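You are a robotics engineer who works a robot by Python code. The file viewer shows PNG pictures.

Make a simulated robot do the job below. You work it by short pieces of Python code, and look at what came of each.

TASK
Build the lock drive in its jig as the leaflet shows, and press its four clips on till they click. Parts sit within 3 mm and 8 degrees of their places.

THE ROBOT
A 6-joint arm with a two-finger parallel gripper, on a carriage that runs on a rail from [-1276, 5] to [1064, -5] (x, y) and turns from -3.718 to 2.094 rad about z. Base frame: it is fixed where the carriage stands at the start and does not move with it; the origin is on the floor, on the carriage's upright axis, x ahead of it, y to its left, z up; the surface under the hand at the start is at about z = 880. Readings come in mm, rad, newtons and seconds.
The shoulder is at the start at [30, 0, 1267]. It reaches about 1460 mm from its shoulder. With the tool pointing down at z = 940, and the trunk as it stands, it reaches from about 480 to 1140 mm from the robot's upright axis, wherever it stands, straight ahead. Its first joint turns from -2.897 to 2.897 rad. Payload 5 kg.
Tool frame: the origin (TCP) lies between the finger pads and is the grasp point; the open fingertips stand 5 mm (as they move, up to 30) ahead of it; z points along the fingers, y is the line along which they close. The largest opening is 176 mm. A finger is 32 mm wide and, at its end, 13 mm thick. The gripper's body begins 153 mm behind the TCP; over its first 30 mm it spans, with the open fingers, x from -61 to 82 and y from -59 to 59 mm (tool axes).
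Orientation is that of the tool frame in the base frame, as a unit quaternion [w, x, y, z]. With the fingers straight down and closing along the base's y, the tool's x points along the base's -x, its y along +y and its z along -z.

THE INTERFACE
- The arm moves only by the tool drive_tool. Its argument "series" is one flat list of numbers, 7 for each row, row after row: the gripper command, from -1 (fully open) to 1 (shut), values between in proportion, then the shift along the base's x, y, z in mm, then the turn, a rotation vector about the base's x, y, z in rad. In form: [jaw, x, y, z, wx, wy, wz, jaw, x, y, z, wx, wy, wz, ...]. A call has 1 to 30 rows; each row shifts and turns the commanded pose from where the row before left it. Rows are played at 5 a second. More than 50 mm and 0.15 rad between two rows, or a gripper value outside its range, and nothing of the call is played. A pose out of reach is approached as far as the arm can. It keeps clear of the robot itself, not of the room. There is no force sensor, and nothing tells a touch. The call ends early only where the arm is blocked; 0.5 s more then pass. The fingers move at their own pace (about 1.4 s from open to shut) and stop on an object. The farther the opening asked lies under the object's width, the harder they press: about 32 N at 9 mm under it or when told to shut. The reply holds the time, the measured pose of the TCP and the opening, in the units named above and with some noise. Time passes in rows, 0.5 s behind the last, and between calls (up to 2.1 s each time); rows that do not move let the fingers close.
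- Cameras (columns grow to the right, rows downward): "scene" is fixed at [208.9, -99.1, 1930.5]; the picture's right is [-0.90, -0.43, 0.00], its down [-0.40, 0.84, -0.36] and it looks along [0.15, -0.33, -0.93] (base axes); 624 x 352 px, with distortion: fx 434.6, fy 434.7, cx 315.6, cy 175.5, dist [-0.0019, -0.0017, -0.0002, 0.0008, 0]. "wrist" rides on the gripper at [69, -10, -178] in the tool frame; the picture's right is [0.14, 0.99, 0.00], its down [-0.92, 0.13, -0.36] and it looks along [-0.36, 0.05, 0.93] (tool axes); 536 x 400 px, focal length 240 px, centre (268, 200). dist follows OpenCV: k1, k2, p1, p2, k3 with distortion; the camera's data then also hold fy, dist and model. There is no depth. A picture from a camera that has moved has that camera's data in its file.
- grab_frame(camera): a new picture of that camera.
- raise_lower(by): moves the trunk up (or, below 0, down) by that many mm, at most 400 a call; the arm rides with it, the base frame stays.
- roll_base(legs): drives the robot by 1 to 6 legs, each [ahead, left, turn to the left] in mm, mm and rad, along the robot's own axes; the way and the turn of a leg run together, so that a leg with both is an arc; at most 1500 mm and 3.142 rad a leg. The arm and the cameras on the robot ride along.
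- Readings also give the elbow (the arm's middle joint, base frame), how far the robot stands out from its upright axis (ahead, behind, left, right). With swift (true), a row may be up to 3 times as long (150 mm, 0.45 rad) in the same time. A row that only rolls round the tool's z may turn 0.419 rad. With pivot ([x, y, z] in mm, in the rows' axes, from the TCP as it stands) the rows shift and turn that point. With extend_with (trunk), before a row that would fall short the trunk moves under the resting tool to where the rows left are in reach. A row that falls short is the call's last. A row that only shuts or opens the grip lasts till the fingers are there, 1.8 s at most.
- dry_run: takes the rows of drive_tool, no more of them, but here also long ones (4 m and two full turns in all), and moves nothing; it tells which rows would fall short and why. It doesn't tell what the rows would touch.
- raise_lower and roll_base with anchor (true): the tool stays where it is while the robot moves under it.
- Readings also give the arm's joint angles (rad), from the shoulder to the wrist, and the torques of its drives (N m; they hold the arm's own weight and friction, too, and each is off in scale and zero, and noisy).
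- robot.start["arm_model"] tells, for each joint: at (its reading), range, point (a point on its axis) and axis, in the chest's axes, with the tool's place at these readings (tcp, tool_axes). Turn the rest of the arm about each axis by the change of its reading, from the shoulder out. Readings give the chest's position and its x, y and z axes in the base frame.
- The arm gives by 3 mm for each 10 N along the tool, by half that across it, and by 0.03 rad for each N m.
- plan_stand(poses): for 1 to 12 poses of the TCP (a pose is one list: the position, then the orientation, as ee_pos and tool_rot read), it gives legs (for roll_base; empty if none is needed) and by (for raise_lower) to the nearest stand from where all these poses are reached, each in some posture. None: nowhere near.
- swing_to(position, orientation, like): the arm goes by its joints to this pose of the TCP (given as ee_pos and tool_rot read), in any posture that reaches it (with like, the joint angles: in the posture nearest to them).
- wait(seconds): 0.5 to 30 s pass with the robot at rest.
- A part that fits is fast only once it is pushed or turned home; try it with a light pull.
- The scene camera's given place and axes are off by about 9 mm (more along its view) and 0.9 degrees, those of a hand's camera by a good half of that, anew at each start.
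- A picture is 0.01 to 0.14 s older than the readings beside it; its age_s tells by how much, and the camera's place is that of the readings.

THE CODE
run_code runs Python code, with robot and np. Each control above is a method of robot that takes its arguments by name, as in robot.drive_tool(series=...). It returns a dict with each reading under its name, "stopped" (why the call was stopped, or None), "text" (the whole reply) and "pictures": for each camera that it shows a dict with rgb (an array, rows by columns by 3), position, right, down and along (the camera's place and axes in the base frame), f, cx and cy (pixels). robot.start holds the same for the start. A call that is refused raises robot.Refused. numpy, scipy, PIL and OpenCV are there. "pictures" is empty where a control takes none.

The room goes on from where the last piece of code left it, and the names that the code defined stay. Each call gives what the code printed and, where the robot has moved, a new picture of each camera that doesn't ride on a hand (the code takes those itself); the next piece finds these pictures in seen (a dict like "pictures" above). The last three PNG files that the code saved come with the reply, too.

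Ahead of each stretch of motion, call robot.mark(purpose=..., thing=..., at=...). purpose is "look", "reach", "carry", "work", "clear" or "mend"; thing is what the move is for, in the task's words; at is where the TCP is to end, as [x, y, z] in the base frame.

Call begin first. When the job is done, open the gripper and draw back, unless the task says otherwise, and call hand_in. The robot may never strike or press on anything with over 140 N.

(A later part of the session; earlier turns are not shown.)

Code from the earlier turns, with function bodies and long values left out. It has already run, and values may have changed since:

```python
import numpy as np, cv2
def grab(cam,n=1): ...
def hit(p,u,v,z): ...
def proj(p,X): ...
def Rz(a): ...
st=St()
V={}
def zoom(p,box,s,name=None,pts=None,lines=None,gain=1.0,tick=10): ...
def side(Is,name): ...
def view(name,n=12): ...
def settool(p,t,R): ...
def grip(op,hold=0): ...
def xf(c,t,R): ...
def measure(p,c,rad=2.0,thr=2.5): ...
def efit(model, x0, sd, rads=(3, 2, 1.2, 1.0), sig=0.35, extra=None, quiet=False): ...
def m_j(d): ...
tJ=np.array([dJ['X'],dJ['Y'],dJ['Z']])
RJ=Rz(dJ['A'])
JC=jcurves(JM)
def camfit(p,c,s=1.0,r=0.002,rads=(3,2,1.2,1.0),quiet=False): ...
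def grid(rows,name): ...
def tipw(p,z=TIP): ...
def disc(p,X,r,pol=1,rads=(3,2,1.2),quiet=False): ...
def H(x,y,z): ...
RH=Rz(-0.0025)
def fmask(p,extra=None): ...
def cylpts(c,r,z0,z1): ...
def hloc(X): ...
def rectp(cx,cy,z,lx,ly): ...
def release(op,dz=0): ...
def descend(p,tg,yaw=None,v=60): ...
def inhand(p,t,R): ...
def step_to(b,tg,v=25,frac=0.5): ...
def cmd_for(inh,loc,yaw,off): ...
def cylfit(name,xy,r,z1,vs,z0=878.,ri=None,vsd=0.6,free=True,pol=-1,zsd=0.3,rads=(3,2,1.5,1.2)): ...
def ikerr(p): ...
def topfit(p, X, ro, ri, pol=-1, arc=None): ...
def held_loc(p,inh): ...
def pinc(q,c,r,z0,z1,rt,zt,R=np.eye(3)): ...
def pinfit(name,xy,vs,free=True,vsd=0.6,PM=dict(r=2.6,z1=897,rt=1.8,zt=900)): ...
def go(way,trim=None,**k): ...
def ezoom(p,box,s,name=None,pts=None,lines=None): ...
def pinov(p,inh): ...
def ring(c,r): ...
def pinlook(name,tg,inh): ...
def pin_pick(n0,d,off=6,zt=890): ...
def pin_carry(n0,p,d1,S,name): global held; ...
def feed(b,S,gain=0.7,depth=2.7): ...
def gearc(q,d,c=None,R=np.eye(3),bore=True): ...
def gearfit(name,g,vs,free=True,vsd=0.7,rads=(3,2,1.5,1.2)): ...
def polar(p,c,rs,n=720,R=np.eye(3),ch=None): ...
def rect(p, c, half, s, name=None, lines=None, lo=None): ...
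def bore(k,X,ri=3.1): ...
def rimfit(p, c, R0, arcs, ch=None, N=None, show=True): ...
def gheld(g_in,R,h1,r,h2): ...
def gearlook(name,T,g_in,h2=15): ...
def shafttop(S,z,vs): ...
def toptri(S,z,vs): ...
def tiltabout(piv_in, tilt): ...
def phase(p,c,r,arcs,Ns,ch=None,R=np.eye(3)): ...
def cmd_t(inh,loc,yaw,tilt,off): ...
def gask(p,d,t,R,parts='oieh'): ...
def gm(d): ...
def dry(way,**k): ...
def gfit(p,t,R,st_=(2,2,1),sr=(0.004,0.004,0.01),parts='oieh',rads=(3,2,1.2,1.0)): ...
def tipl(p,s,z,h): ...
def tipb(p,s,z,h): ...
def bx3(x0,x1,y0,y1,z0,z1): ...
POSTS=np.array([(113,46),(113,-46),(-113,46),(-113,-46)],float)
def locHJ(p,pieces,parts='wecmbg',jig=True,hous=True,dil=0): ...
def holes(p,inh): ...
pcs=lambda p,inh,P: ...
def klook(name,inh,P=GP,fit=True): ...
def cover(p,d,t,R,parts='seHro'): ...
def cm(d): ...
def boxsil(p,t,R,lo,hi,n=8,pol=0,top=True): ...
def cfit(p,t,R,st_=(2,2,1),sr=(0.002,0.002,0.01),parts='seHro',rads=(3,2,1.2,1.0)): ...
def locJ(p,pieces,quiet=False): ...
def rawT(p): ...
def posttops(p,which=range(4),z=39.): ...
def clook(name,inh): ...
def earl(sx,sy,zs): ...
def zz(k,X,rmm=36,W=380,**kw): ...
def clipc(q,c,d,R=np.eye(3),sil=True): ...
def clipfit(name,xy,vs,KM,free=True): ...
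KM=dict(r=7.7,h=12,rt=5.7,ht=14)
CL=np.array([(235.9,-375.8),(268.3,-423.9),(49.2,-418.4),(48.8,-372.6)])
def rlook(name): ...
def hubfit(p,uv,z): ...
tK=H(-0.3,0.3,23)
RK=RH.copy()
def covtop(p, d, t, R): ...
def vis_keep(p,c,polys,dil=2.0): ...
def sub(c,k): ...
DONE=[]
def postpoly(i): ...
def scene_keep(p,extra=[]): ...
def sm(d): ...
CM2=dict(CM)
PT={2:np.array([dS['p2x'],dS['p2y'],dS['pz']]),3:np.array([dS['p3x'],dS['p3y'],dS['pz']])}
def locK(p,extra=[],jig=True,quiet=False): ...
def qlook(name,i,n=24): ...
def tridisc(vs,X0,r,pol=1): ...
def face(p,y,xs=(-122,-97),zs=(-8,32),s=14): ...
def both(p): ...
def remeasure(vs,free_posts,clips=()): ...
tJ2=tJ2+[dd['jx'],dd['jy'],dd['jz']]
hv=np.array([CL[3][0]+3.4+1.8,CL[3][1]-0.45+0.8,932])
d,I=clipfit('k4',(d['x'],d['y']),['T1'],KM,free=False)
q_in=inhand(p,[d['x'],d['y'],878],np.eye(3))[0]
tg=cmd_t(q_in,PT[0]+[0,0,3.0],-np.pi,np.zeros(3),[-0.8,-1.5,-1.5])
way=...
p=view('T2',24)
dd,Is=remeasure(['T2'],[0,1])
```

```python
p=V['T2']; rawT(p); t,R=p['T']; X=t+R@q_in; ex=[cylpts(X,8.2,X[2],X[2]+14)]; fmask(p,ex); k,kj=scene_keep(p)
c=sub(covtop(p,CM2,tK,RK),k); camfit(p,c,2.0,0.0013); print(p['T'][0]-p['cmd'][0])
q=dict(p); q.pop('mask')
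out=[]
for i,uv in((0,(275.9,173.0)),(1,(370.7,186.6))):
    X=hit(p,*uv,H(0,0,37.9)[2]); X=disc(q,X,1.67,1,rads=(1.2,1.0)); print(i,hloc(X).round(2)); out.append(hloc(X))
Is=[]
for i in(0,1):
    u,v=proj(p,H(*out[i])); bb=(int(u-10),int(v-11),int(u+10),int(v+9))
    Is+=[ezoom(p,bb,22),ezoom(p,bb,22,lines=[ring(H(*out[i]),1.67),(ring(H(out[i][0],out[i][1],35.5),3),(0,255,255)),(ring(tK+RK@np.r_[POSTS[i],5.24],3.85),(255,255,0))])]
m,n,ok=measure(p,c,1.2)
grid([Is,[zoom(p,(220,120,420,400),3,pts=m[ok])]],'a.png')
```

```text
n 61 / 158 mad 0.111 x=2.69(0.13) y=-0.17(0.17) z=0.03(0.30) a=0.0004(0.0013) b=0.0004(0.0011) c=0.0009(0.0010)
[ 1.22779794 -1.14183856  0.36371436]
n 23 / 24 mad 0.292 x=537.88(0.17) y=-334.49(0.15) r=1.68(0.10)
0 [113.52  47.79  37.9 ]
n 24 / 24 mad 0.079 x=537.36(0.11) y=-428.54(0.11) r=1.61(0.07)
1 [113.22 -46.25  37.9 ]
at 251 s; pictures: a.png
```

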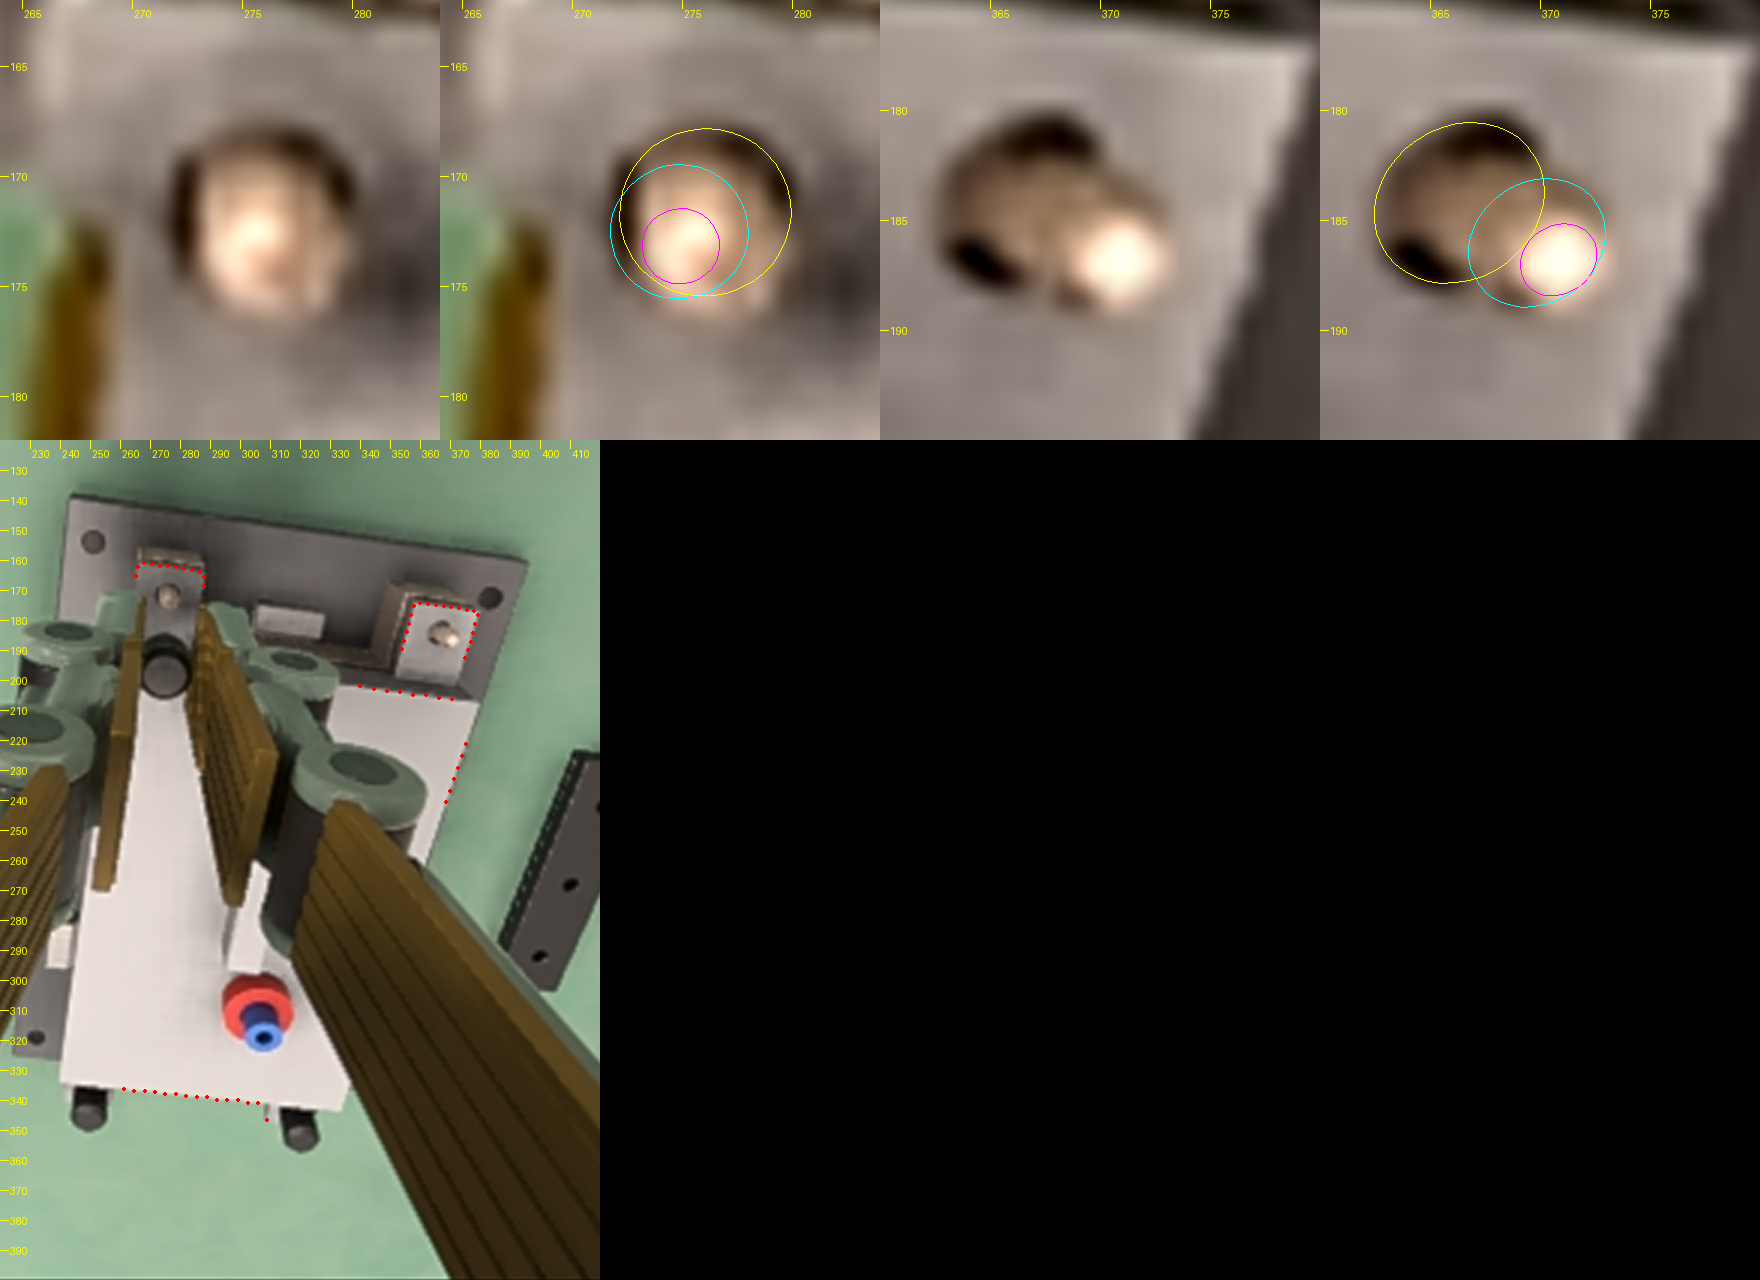

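```python
PT[0]=hloc(hit(p,276.0,173.7,H(0,0,37.9)[2])); PT[1]=out[1]; print(PT[0])
# jig offset as seen from this end
q=dict(p); dj=efit(lambda d:[(q,sub(xf(JC,tJ+[d['x'],d['y'],d['z']],Rz(d['c'])@RJ),kj))],dict(x=2.5,y=0,z=-1,c=0),dict(x=2,y=2,z=1,c=0.003),rads=(3,2,1.2,1.0)); tJ2=tJ+[dj['x'],dj['y'],dj['z']]
b=held_loc(p,q_in); print(b)
dl=RH@(PT[0]+[0.2,0,3.8]-b)
go([(st.p+[dl[0],dl[1],dl[2]*0.45],None,None,dict(v=60)),(st.p+dl,None,None,dict(v=35))],blend=0.25)
def qlook(name,i,n=24,jig=False):
    p=view(name,n); t,R=p['T']; settool(p,t+[2.0,0,0],R); t,R=p['T']; X=t+R@q_in; q=dict(p); q.pop('mask',None)
    top=t+R@(q_in+[0,0,-14]); Xt=disc(q,top,5.7,1,rads=(2,1.5,1.2),quiet=True); print('  clip top in hand, shift',(Xt-top).round(2))
    ex=[cylpts(X,8.2,X[2],X[2]+14)]; q=dict(p); locK(q,ex,jig=True,quiet=True); print('  with jig',(held_loc(q,q_in)-PT[i]).round(2))
    c=locK(p,ex,jig=False); b=held_loc(p,q_in); print('clip bottom',b.round(2),'off',(b-PT[i]).round(2))
    m,n,ok=measure(p,c,1.2); t,R=p['T']; X=t+R@q_in
    u,v=proj(p,X+[0,0,5]); bxx=(int(u-24),int(v-30),int(u+24),int(v+18))
    return p,b,[zoom(p,(130,100,430,400),2,pts=m[ok]),ezoom(p,bxx,12,lines=[ring(H(*PT[i]),3),(ring(H(PT[i][0],PT[i][1],28.2),3.85),(0,255,255))])]
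p,b,Is=qlook('T3',0); side(Is,'a.png')
```

```text
[113.17294187  46.73340331  37.9       ]
n 64 / 107 mad 0.15 x=1.72(0.09) y=-0.57(0.21) z=-0.56(0.34) c=0.0017(0.0012)
[100.67772096  46.53222769  57.48923114]
t 252.1 pos [536.6, -336.0, 963.9] err [-3.8 -1.5 -1.3] rot err [ 0.    -0.002 -0.   ] open 15.8 stopped None
T3 mean err [-2.9 -1.1 -1.1] [-0.0001 -0.0019  0.0001] torq [-0.23, -75.69, 0.31, -10.89, 0.82, 0.45, 0.82]
  clip top in hand, shift [-0.2   0.09  0.  ]
  tool-cmd [-0.87 -1.94 -1.81] [-0.0009 -0.0016 -0.0012]
  with jig [-1.89 -0.84  1.62]
n 62 / 180 mad 0.151 x=0.08(0.17) y=-0.68(0.22) z=-0.42(0.35) a=-0.0002(0.0013) b=-0.0004(0.0012) c=-0.0004(0.0010)
  tool-cmd [-0.77 -1.77 -1.5 ] [-0.0003 -0.0023 -0.0003]
clip bottom [111.41  46.09  39.83] off [-1.77 -0.65  1.93]
at 252 s; pictures: scene, a.png
```

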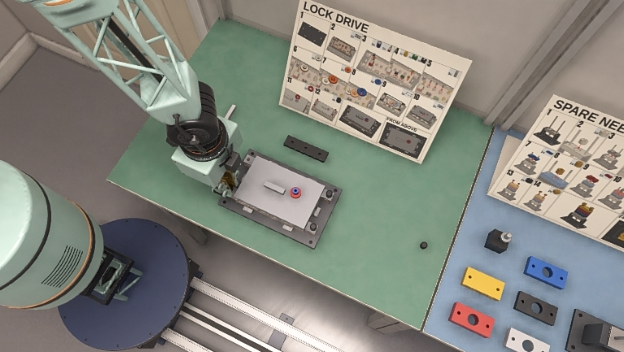

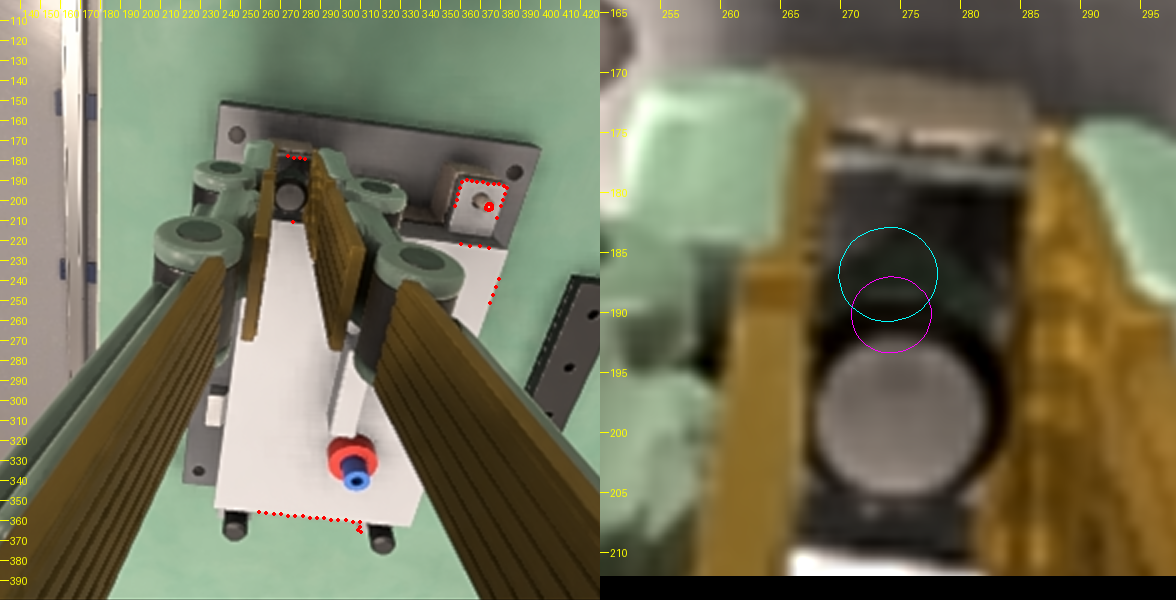

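```python
go([(st.p+[1.9,0.55,0.2],None,None,dict(v=6)),(st.p+[1.9,0.55,-4.6],None,None)],v=11,blend=0.15)
p,b,Is=qlook('T4',0); side(Is,'a.png')
```

```text
t 253.3 pos [538.6, -335.0, 959.7] err [-3.7 -1.  -0.9] rot err [-0.002 -0.    -0.   ] open 15.8 stopped None
T4 mean err [-3.1 -0.6 -1.4] [-0.0015 -0.0007 -0.001 ] torq [0.93, -75.2, 0.1, -8.92, 0.9, 0.86, 0.79]
  clip top in hand, shift [-0.18  0.09  0.  ]
  tool-cmd [-0.75 -1.8  -1.34] [-0.002  -0.0001 -0.0011]
  with jig [ 0.07 -0.18 -2.5 ]
n 60 / 180 mad 0.158 x=0.53(0.18) y=-1.03(0.22) z=0.40(0.36) a=-0.0002(0.0012) b=-0.0001(0.0012) c=0.0004(0.0010)
  tool-cmd [-0.56 -1.62 -1.01] [-0.0018 -0.0008 -0.0006]
clip bottom [113.46  46.75  35.73] off [ 0.28  0.01 -2.17]
at 253 s; pictures: scene, a.png
```

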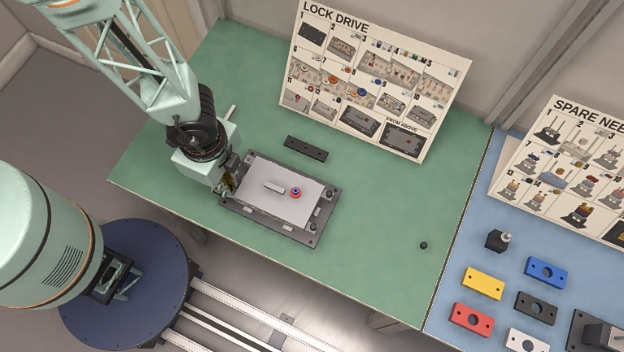

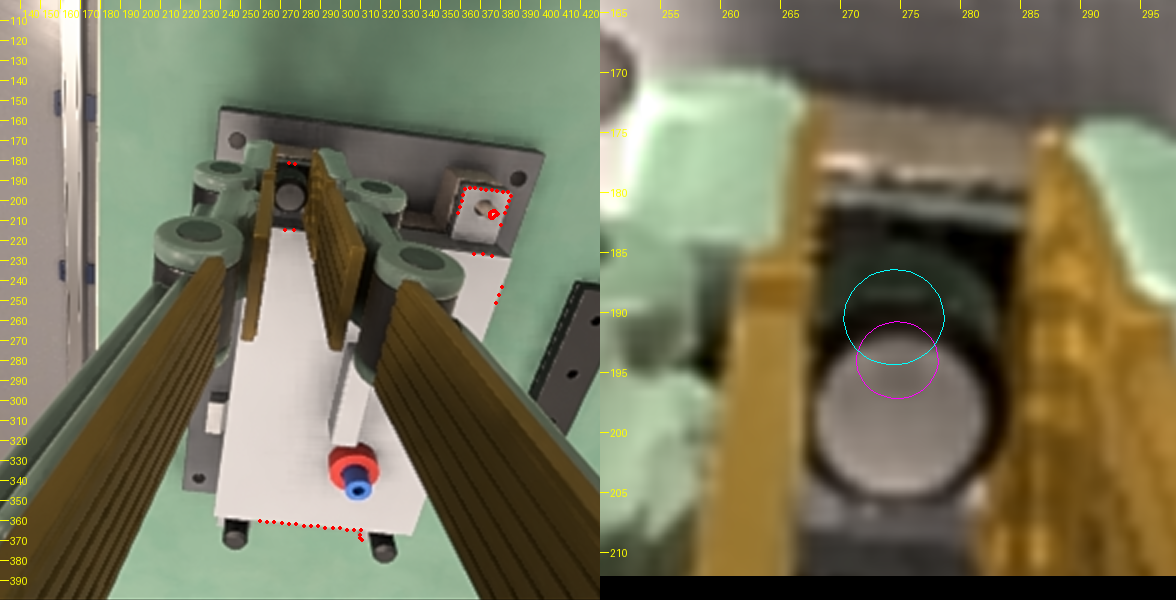

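```python
robot.mark(purpose='work',thing='third clip',at=[542,-334,953])
go([(st.p+[0,0,-14.6],None,None)],v=14,blend=0.2)
p,b,Is=qlook('T5',0); side(Is,'a.png')
```

```text
t 255.0 pos [539.1, -334.9, 953.2] err [-3.2 -0.9  7.2] rot err [-0.004  0.006  0.002] open 15.8 stopped None
T5 mean err [-3.2 -0.8  7.7] [-0.0027  0.0064  0.0016] torq [2.98, -55.94, 0.13, -3.16, 1.52, 1.18, 0.56]
  clip top in hand, shift [-0.28  0.07  0.  ]
  tool-cmd [-0.76 -2.51  6.39] [-0.0032  0.0044 -0.0003]
  with jig [-0.09 -0.92 -9.35]
n 56 / 178 mad 0.085 x=0.07(0.20) y=-2.00(0.23) z=-1.72(0.37) a=-0.0001(0.0012) b=-0.0008(0.0012) c=0.0002(0.0012)
  tool-cmd [-1.13 -2.77  5.95] [-0.0028  0.0055  0.0018]
clip bottom [112.67  45.55  28.12] off [-0.5  -1.18 -9.78]
at 255 s; pictures: scene, a.png
```

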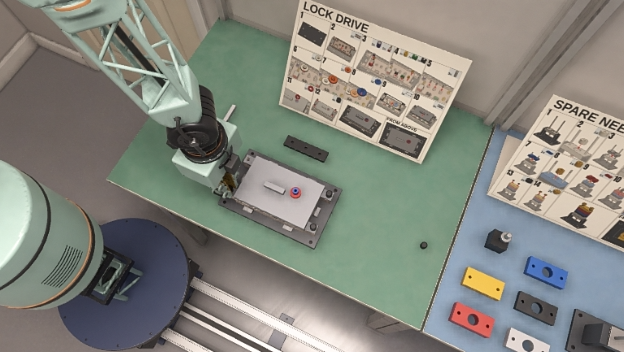

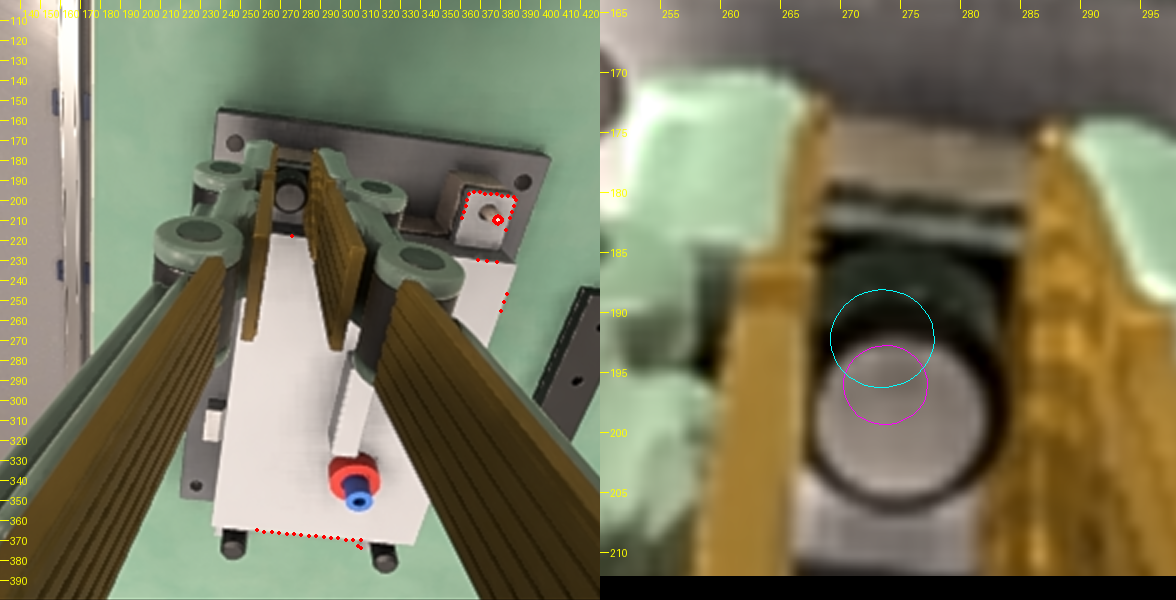

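```python
go([(st.p+[0,0,8.8+3.6],None,None)],v=16,blend=0.2)
p,b,Is=qlook('T6',0)
def both(p):
    t,R=p['T']; X=t+R@q_in; ex=[cylpts(X,8.2,X[2],X[2]+14)]; fmask(p,ex); k,kj=scene_keep(p); out=[]
    for c,r in ((sub(covtop(p,CM2,tK,RK),k),0.01),(sub(xf(JC,tJ2,RJ),kj),0.0008)):
        q=dict(p); rawT(q); settool(q,q['T'][0]+[2,-0.7,0],q['T'][1]); camfit(q,c,2.0,r,quiet=True); out.append(held_loc(q,q_in).round(2))
    print('  clip bottom against cover',out[0],'against jig',out[1])
both(V['T5']); both(p)
bxx=(230,150,310,225); side([ezoom(V['T5'],bxx,10),ezoom(p,bxx,10)],'a.png')
```

```text
t 256.3 pos [539.2, -335.8, 953.9] err [-3.1 -1.8 -4.5] rot err [ 0.    -0.004  0.002] open 15.8 stopped None
T6 mean err [-2.9 -1.7 -3.8] [-0.0018 -0.0045  0.0014] torq [1.88, -79.3, -0.58, -7.09, -0.23, 1.39, 1.27]
  clip top in hand, shift [-0.53  0.03  0.  ]
  tool-cmd [-0.1  -1.36 -4.25] [-0.0031 -0.0032  0.0002]
  with jig [ 0.83  0.23 -7.62]
n 57 / 178 mad 0.119 x=0.80(0.17) y=0.63(0.22) z=-0.11(0.35) a=0.0002(0.0012) b=0.0004(0.0011) c=-0.0003(0.0010)
  tool-cmd [-0.07 -1.09 -3.88] [-0.0016 -0.0041  0.0011]
clip bottom [114.06  47.28  30.65] off [ 0.89  0.54 -7.25]
  clip bottom against cover [112.73  45.99  28.56] against jig [113.17  45.97  28.98]
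  clip bottom against cover [113.94  46.73  30.14] against jig [113.84  46.09  30.34]
at 256 s; pictures: scene, a.png
```

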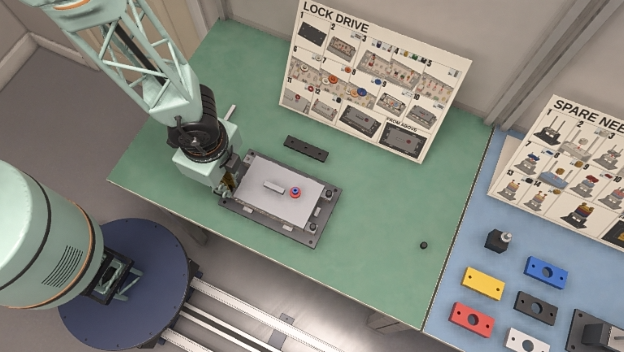

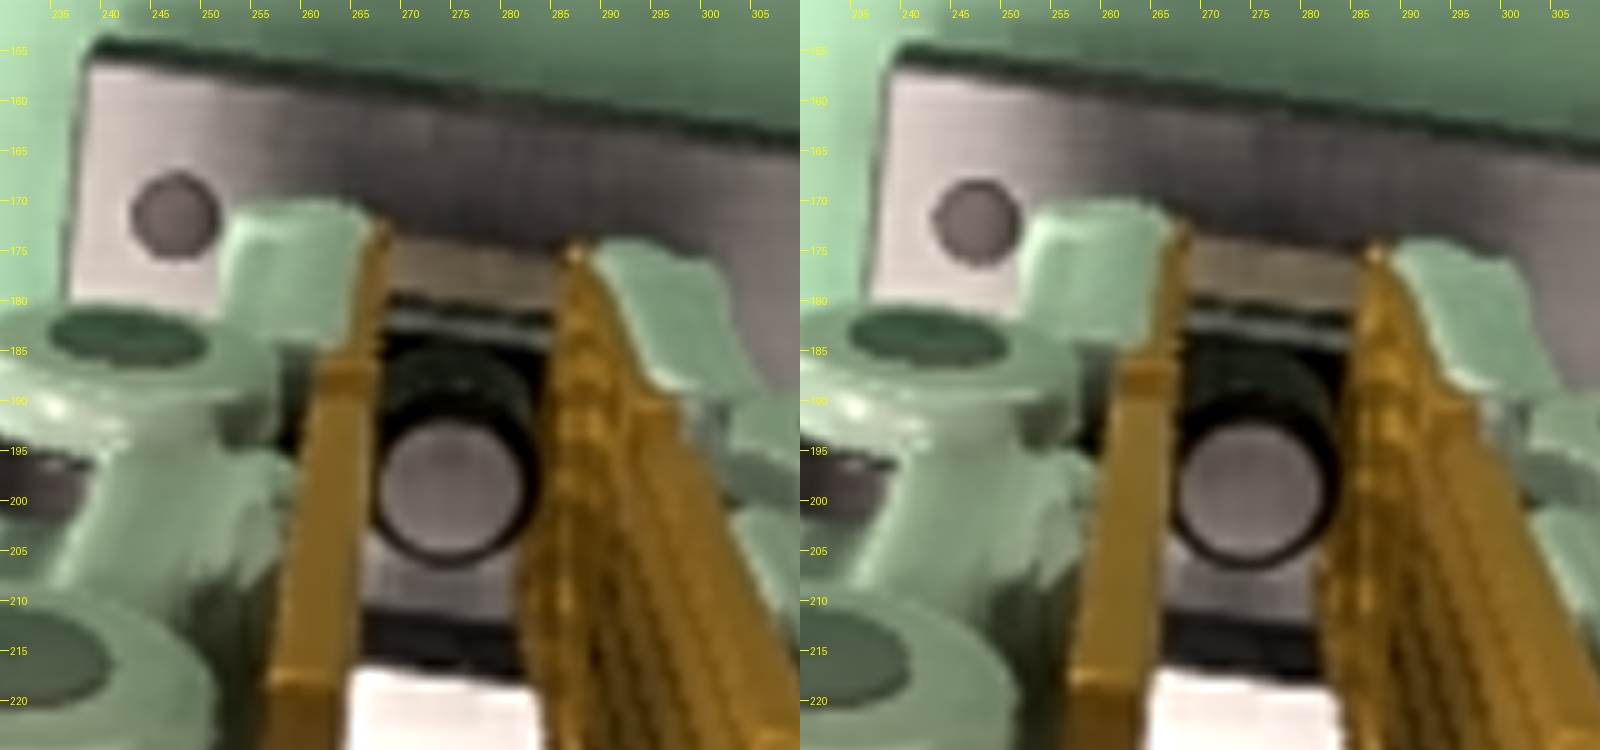

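```python
go([(st.p+[0,0,-3.4],None,None)],v=12,blend=0.15)
robot.mark(purpose='clear',thing='third clip',at=[542,-334,990])
release(26,0); DONE.append(0)
robot.mark(purpose='reach',thing='fourth clip',at=[53,-418,912])
hv=np.array([CL[2][0]+3.4+2.6,CL[2][1]-0.45+1.0,932])
go([([st.p[0],st.p[1],980],None,26,dict(v=110)),([490,-343,994],None,26),([340,-369,994],None,26,dict(v=250)),([85,-412,965],None,26,dict(v=250)),(hv+[0,0,16],None,26),(hv,None,26,dict(v=90))])
p=view('X0',24)
d,I=clipfit('k3',CL[2],['X0'],KM,free=False); print(tipw(p))
side([zoom(p,(180,100,400,260),4),I[0]],'a.png')
```

```text
t 257.1 pos [540.8, -334.2, 952.7] err [-1.5 -0.2 -2.3] rot err [-0.004  0.004 -0.   ] open 15.8 stopped None
t 257.9 pos [541.1, -334.6, 954.3] err [-1.2 -0.6 -0.7] rot err [-0.004 -0.    -0.   ] open 26.1 stopped None
t 261.4 pos [51.5, -419.9, 932.7] err [-3.7 -2.1  0.7] rot err [-0.002 -0.002 -0.   ] open 26.1 stopped None
X0 mean err [-3.  -1.7  0.4] [-0.0019 -0.0016 -0.0001] torq [0.76, -122.11, 0.84, -29.55, 0.96, 0.76, 0.68]
k3 {'x': 48.91, 'y': -418.04, 'r': 7.7, 'z0': 878.0, 'rt': 5.7, 'ht': 14.0}
[  52.83478779 -419.14192121  902.71116547]
at 261 s; pictures: scene, a.png
```

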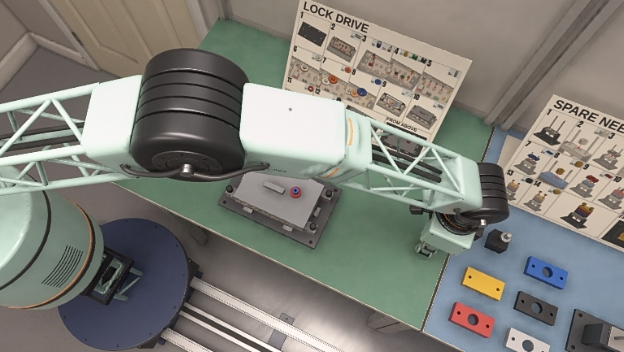

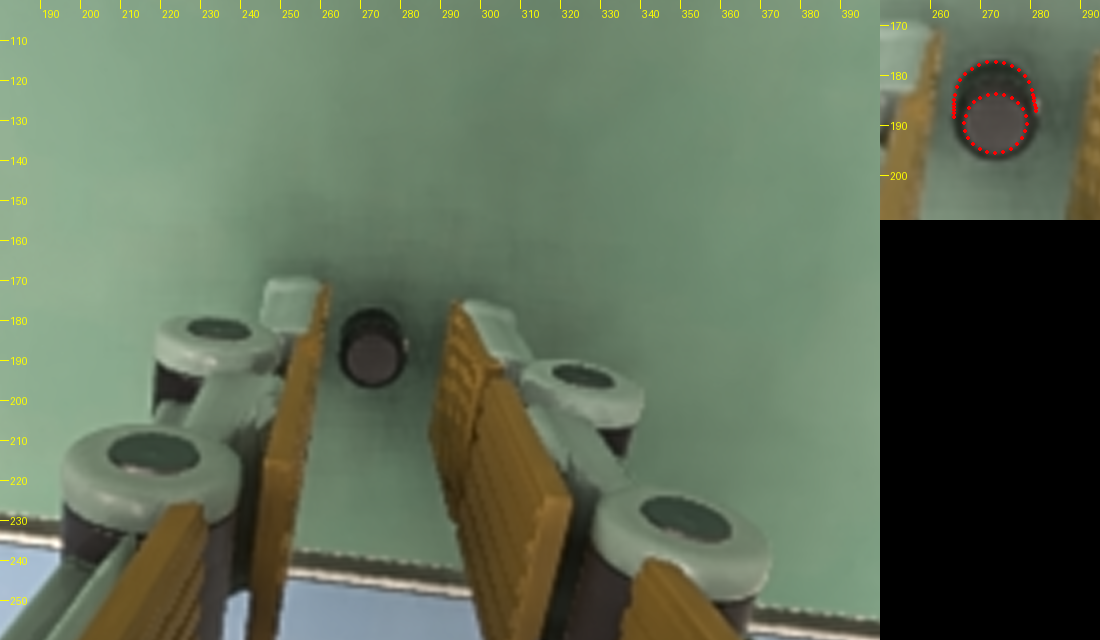

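```python
descend(p,[d['x']+4,d['y'],881.0],v=60)
grip(4)
p=view('X1',24); print(tipw(p))
d,I=clipfit('k3',(d['x'],d['y']),['X1'],KM,free=False); q_in=inhand(p,[d['x'],d['y'],878],np.eye(3))[0]; print(q_in)
tg=cmd_t(q_in,PT[1]+[0,0,3.0],-np.pi,np.zeros(3),[-0.6,-1.5,-1.2]); print(tg)
robot.mark(purpose='carry',thing='fourth clip',at=[float(x) for x in tg])
go([(st.p+[0,0,40],None,None,dict(v=130)),([st.p[0]+60,st.p[1]-3,986],None,None),([380,-429,989],None,None,dict(v=260)),([tg[0]-14,tg[1],981],None,None,dict(v=240))])
p=view('X2',24)
rawT(p); settool(p,p['T'][0]+[2.3,-0.5,0],p['T'][1]); t,R=p['T']; X=t+R@q_in; ex=[cylpts(X,8.2,X[2],X[2]+14)]; fmask(p,ex); k,kj=scene_keep(p)
c=sub(covtop(p,CM2,tK,RK),k); camfit(p,c,2.0,0.0013); print(p['T'][0]-p['cmd'][0])
u,v=proj(p,H(*PT[1])); bb=(int(u-10),int(v-11),int(u+10),int(v+9)); m,n,ok=measure(p,c,1.2)
grid([[ezoom(p,bb,22),ezoom(p,bb,22,lines=[ring(H(*PT[1]),1.67),(ring(H(PT[1][0],PT[1][1],35.5),3),(0,255,255)),(ring(tK+RK@np.r_[POSTS[1],5.24],3.85),(255,255,0))])],[zoom(p,(120,110,380,400),3,pts=m[ok])]],'a.png')
```

```text
descend [  0.07   1.1  -21.71] 0
t 262.6 pos [51.3, -416.6, 909.8] err [-4.   0.2 -0.5] rot err [-0.002 -0.    -0.   ] open 26.1 stopped None
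t 263.3 pos [51.3, -416.6, 909.5] err [-4.   0.2 -0.8] rot err [-0.002 -0.    -0.   ] open 16.0 stopped None
X1 mean err [-3.6 -0.2 -0.4] [-0.0026 -0.0003 -0.0004] torq [1.36, -124.4, -0.55, -29.41, 1.1, 0.61, 0.79]
[  52.24255307 -416.58076291  880.23768897]
k3 {'x': 49.02, 'y': -416.79, 'r': 7.7, 'z0': 878.0, 'rt': 5.7, 'ht': 14.0}
[-2.62423189 -0.25008632 31.93724698]
[ 540.58042588 -427.28644937  963.93724698]
t 266.6 pos [521.9, -428.2, 980.6] err [-4.7 -0.9 -0.4] rot err [-0.002 -0.    -0.   ] open 16.0 stopped None
X2 mean err [-3.8 -0.3 -0.2] [-0.0027 -0.0002 -0.0002] torq [1.31, -81.83, 0.99, -13.74, 0.92, 0.55, 0.92]
n 97 / 149 mad 0.141 x=-1.46(0.11) y=-0.17(0.12) z=0.23(0.23) a=-0.0002(0.0013) b=0.0004(0.0012) c=-0.0026(0.0008)
[-2.92290502 -0.95214452  0.07996283]
at 267 s; pictures: scene, a.png
```

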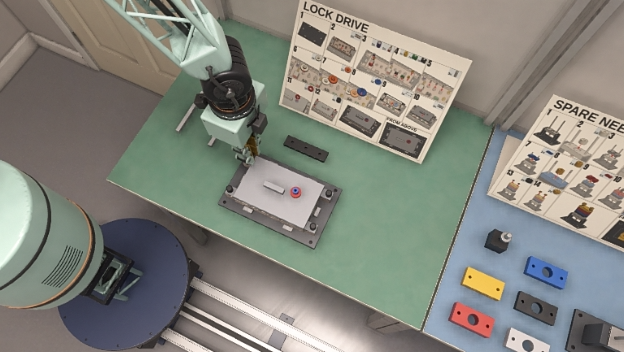

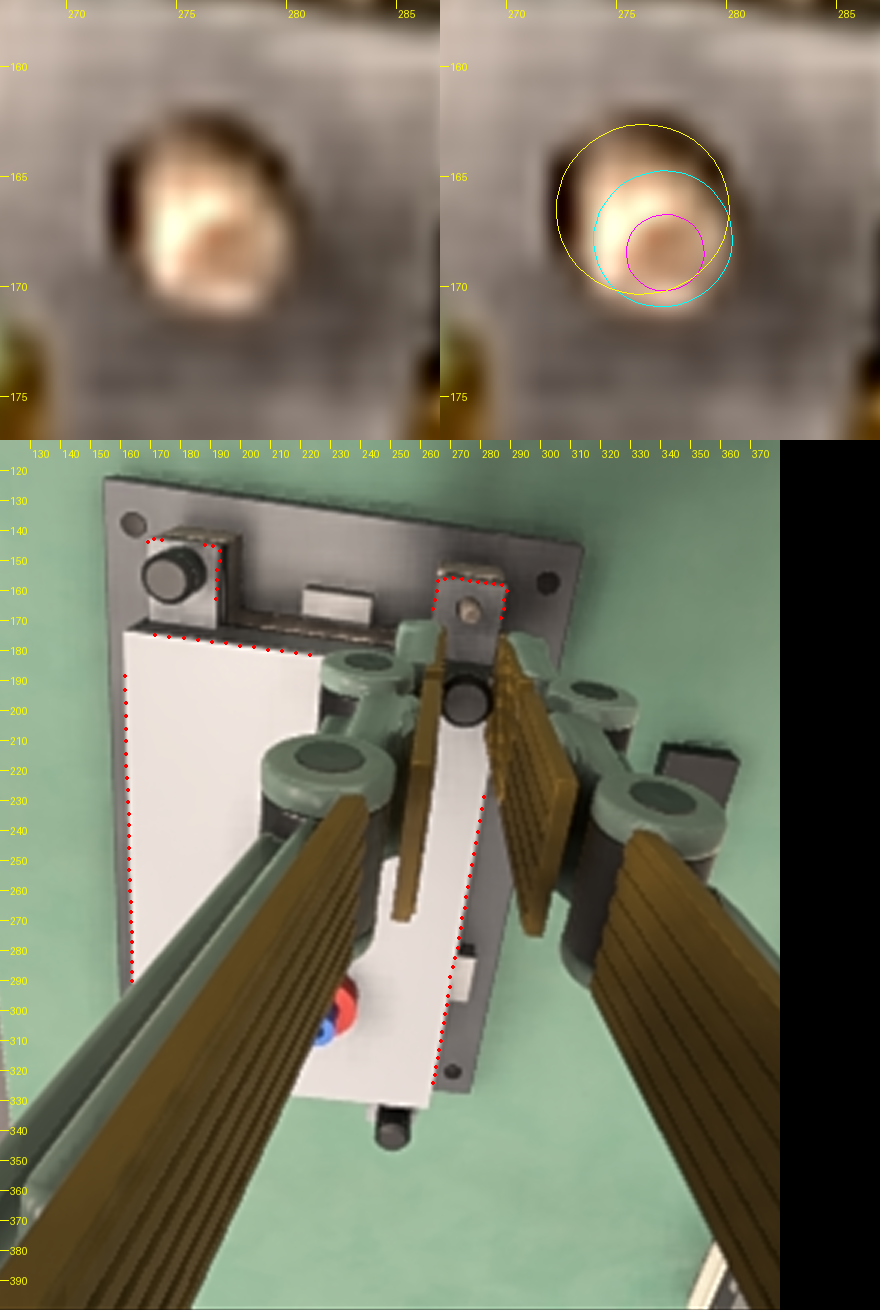

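```python
PT[1]=hloc(hit(p,277.0,168.4,H(0,0,37.9)[2])); print(PT[1])
q=dict(p); dj=efit(lambda d:[(q,sub(xf(JC,tJ+[d['x'],d['y'],d['z']],Rz(d['c'])@RJ),kj))],dict(x=1,y=0,z=-0.5,c=0),dict(x=2,y=2,z=1,c=0.003),rads=(3,2,1.2,1.0)); tJ2=tJ+[dj['x'],dj['y'],dj['z']]
b=held_loc(p,q_in); print(b)
dl=RH@(PT[1]+[-0.2,0.2,4.3]-b)
go([(st.p+[dl[0],dl[1],dl[2]*0.45],None,None,dict(v=60)),(st.p+dl,None,None,dict(v=35))],blend=0.25)
p,b,Is=qlook('X3',1); side(Is,'a.png')
```

```text
[113.27537377 -46.02031408  37.9       ]
n 114 / 134 mad 0.173 x=0.44(0.07) y=-0.52(0.09) z=0.08(0.23) c=-0.0002(0.0007)
[ 96.8903812  -45.82986439  59.2428121 ]
t 267.8 pos [540.6, -428.7, 964.3] err [-2.2 -1.4  0.3] rot err [ 0.    -0.002 -0.   ] open 16.0 stopped None
X3 mean err [-2.1 -1.5 -0. ] [-0.0004 -0.0007 -0.0005] torq [2.06, -80.24, 0.74, -12.72, 0.98, 0.63, 0.79]
  clip top in hand, shift [-0.14 -0.06  0.  ]
  tool-cmd [-0.77 -2.64 -1.38] [-0.0013  0.0009 -0.0023]
  with jig [ 1.93 -1.44  2.84]
n 84 / 159 mad 0.135 x=-0.70(0.13) y=-1.28(0.13) z=-1.36(0.24) a=-0.0002(0.0013) b=0.0001(0.0012) c=-0.0023(0.0009)
  tool-cmd [-0.79 -2.73 -1.4 ] [-0.0005 -0.0006 -0.0028]
clip bottom [115.24 -47.51  40.72] off [ 1.96 -1.49  2.82]
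at 268 s; pictures: scene, a.png
```

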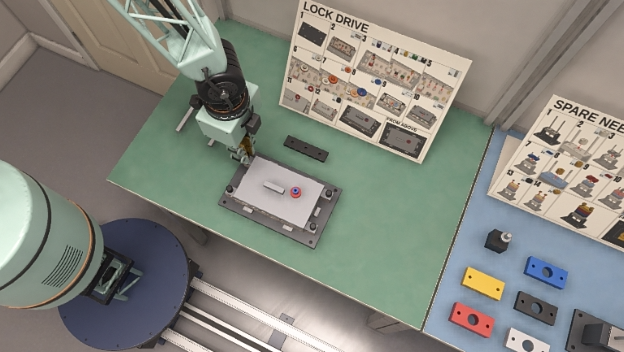

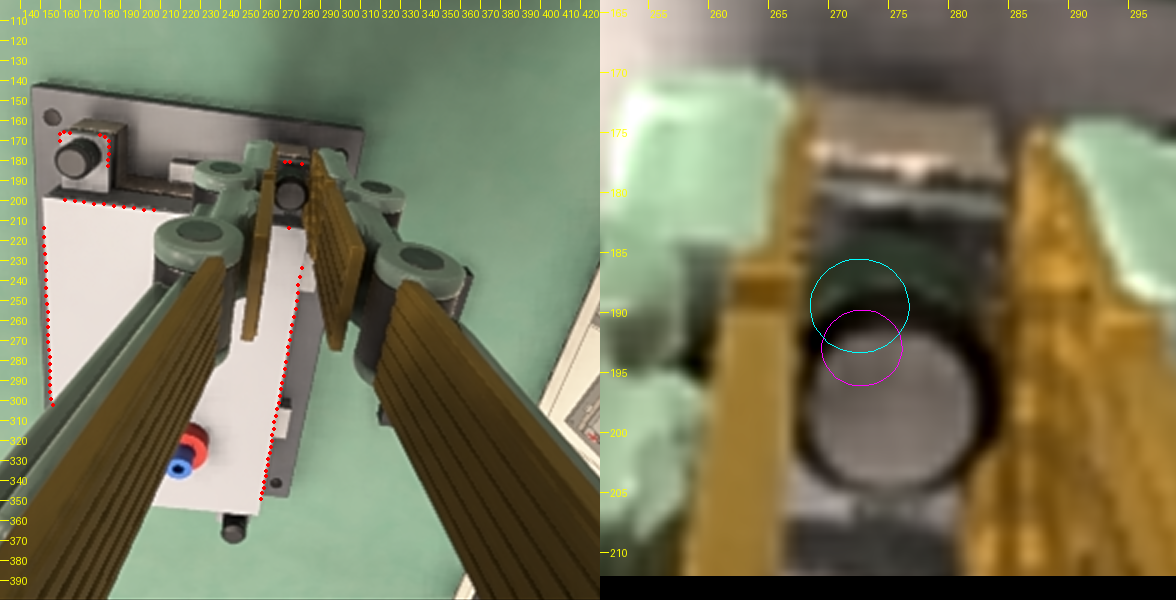

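```python
go([(st.p+[-1.6,1.25,-0.2],None,None,dict(v=6)),(st.p+[-1.6,1.25,-5.2],None,None)],v=11,blend=0.15)
p,b,Is=qlook('X4',1); side(Is,'a.png')
```

```text
t 269.0 pos [538.0, -428.5, 957.7] err [-3.2 -2.4 -1.1] rot err [-0.     0.002 -0.   ] open 16.0 stopped None
X4 mean err [-2.7 -1.8 -0.9] [-0.0012  0.0021  0.0001] torq [1.14, -80.13, 1.66, -11.39, 0.92, 0.43, 0.9]
  clip top in hand, shift [-0.22 -0.06  0.  ]
  tool-cmd [-0.76 -3.01 -1.77] [-0.0013  0.0025 -0.0014]
  with jig [ 0.29 -0.56 -2.74]
n 85 / 159 mad 0.145 x=-0.15(0.13) y=-1.30(0.12) z=-0.86(0.23) a=-0.0001(0.0013) b=-0.0000(0.0012) c=-0.0020(0.0008)
  tool-cmd [-0.89 -3.08 -1.78] [-0.0012  0.0021 -0.0019]
clip bottom [113.45 -46.65  35.15] off [ 0.18 -0.63 -2.75]
at 269 s; pictures: scene, a.png
```

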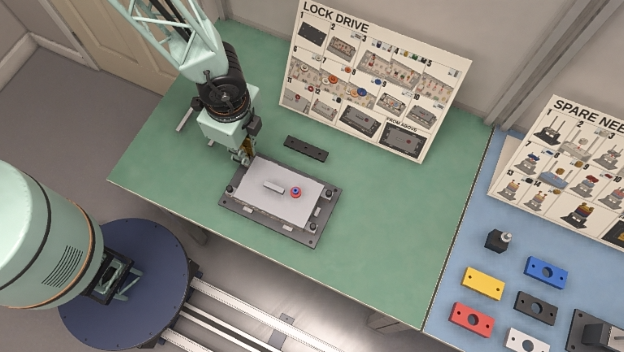

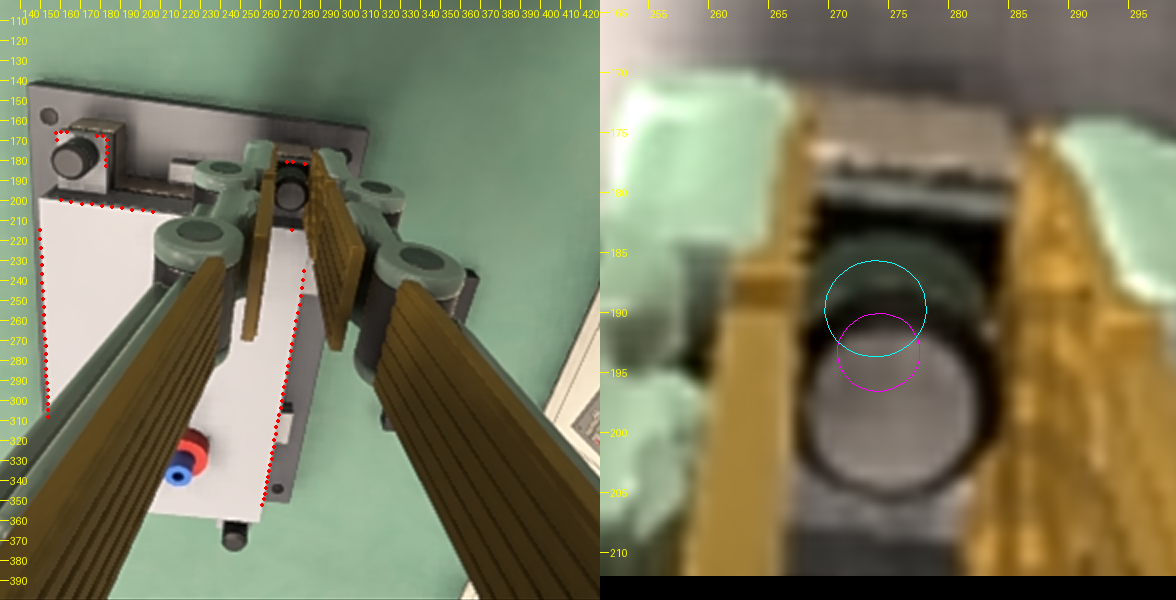

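```python
robot.mark(purpose='work',thing='fourth clip',at=[541,-426,951])
go([(st.p+[0,0.4,-3],None,None),(st.p+[0,0.4,-14.8],None,None)],v=14,blend=0.2)
p,b,Is=qlook('X5',1); side(Is,'a.png')
```

```text
t 270.7 pos [538.7, -426.9, 950.9] err [-2.5 -1.2  6.9] rot err [-0.002  0.002 -0.   ] open 16.0 stopped None
X5 mean err [-2.2 -1.3  6.8] [-0.0027  0.0019  0.0001] torq [0.46, -60.1, 0.63, -8.12, 0.87, -0.04, 0.55]
  clip top in hand, shift [-0.18 -0.04  0.  ]
  tool-cmd [-1.18 -2.59  6.74] [-0.0027  0.0032 -0.0013]
  with jig [-0.16  0.21 -9.03]
n 78 / 157 mad 0.111 x=-0.77(0.13) y=-1.38(0.11) z=0.13(0.22) a=-0.0002(0.0013) b=0.0000(0.0012) c=-0.0019(0.0008)
  tool-cmd [-1.02 -2.66  6.9 ] [-0.0029  0.002  -0.0017]
clip bottom [113.32 -45.88  29.02] off [ 0.05  0.14 -8.88]
at 271 s; pictures: scene, a.png
```

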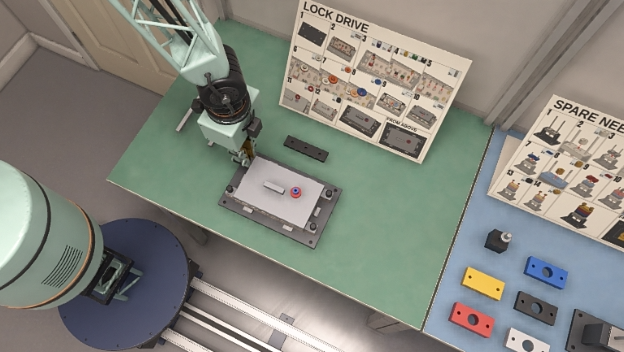

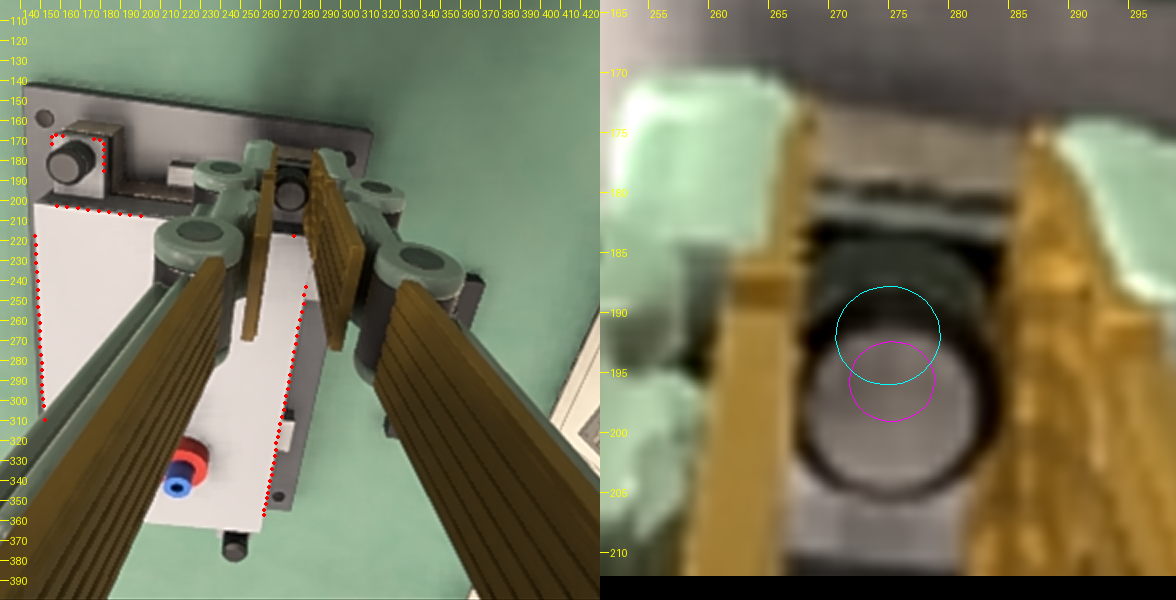

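```python
go([(st.p+[0,0,8.0+3.7],None,None)],v=16,blend=0.2)
p,b,Is=qlook('X6',1); both(V['X5']); both(p)
bxx=(245,145,325,225); side([ezoom(V['X5'],bxx,10),ezoom(p,bxx,10)],'a.png')
```

```text
t 271.9 pos [536.7, -426.4, 953.7] err [-4.5 -0.7 -2. ] rot err [-0.002 -0.    -0.   ] open 16.0 stopped None
X6 mean err [-3.2 -1.  -1.7] [-0.0028 -0.0001  0.0002] torq [1.5, -83.68, 0.58, -13.27, 0.85, 0.64, 0.85]
  clip top in hand, shift [-0.39 -0.09  0.  ]
  tool-cmd [-1.29 -2.62 -4.47] [-0.002   0.0027 -0.0014]
  with jig [-0.25  0.2  -8.54]
n 79 / 157 mad 0.137 x=0.26(0.13) y=-1.73(0.11) z=-2.77(0.22) a=-0.0004(0.0013) b=0.0003(0.0012) c=-0.0023(0.0008)
  tool-cmd [-0.9  -2.73 -4.47] [-0.0031  0.0002 -0.0021]
clip bottom [113.5  -45.95  29.35] off [ 0.23  0.07 -8.55]
  clip bottom against cover [113.37 -46.05  29.33] against jig [113.1  -45.56  29.01]
  clip bottom against cover [113.39 -46.07  29.49] against jig [113.13 -45.54  30.42]
at 272 s; pictures: scene, a.png
```

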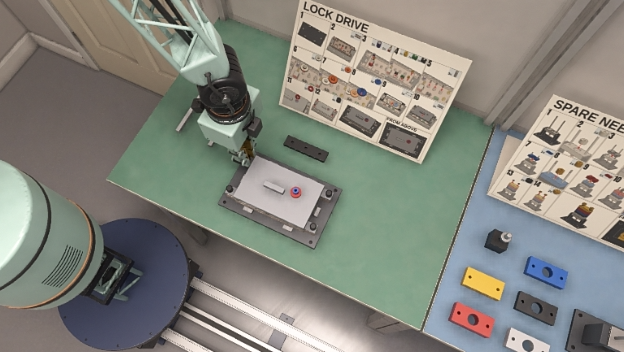

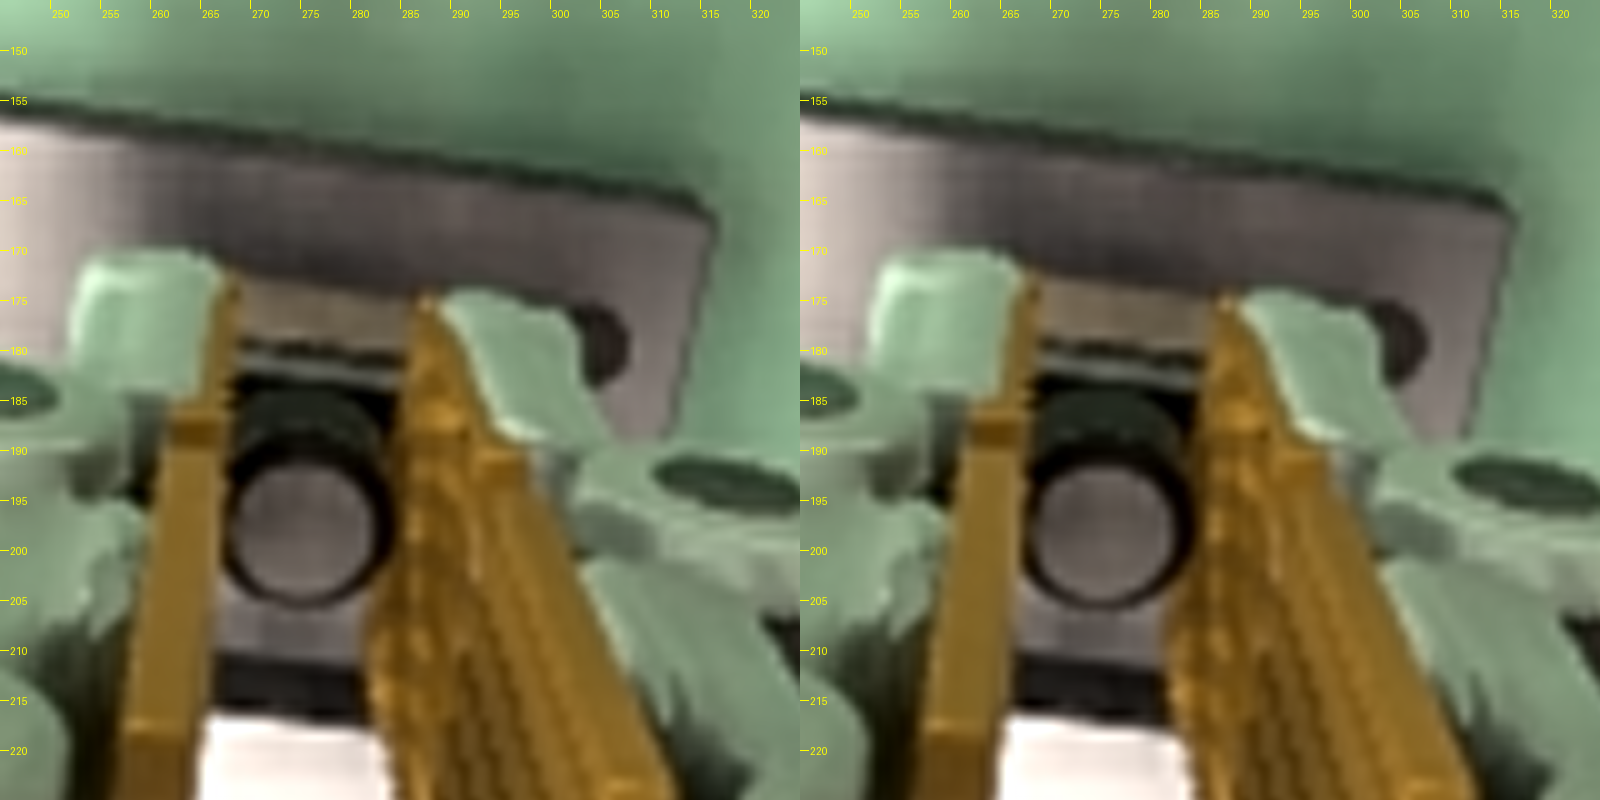

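```python
go([(st.p+[0,0,-4.4],None,None)],v=12,blend=0.15)
robot.mark(purpose='clear',thing='fourth clip',at=[520,-420,1050])
release(28,0); DONE.append(1)
go([([st.p[0],st.p[1],990],None,28,dict(v=110)),([520,-420,1050],None,176,dict(v=130))])
grip(176)
p=view('FIN',24)
zoom(p,(150,130,400,360),6,'a.png',gain=1.1)
s=grab('scene',24); zoom(s,(100,0,520,300),4,'b.png')
```

```text
t 272.6 pos [537.3, -427.6, 951.7] err [-3.9 -1.9  0.4] rot err [-0.002  0.002 -0.   ] open 16.0 stopped None
t 273.4 pos [537.5, -427.4, 950.6] err [-3.7 -1.7 -0.7] rot err [-0.002  0.002 -0.   ] open 28.2 stopped None
t 275.1 pos [517.3, -422.9, 1049.4] err [-2.7 -2.9 -0.6] rot err [0.002 0.    0.002] open 147.7 stopped None
t 275.5 pos [517.1, -420.0, 1049.5] err [-2.9  0.  -0.5] rot err [0.002 0.    0.004] open 176.1 stopped None
FIN mean err [-2.8 -0.  -1. ] [0.0019 0.0005 0.0034] torq [1.32, -76.34, 1.37, -19.02, 1.12, 0.49, 0.84]
at 276 s; pictures: scene, a.png, b.png
```

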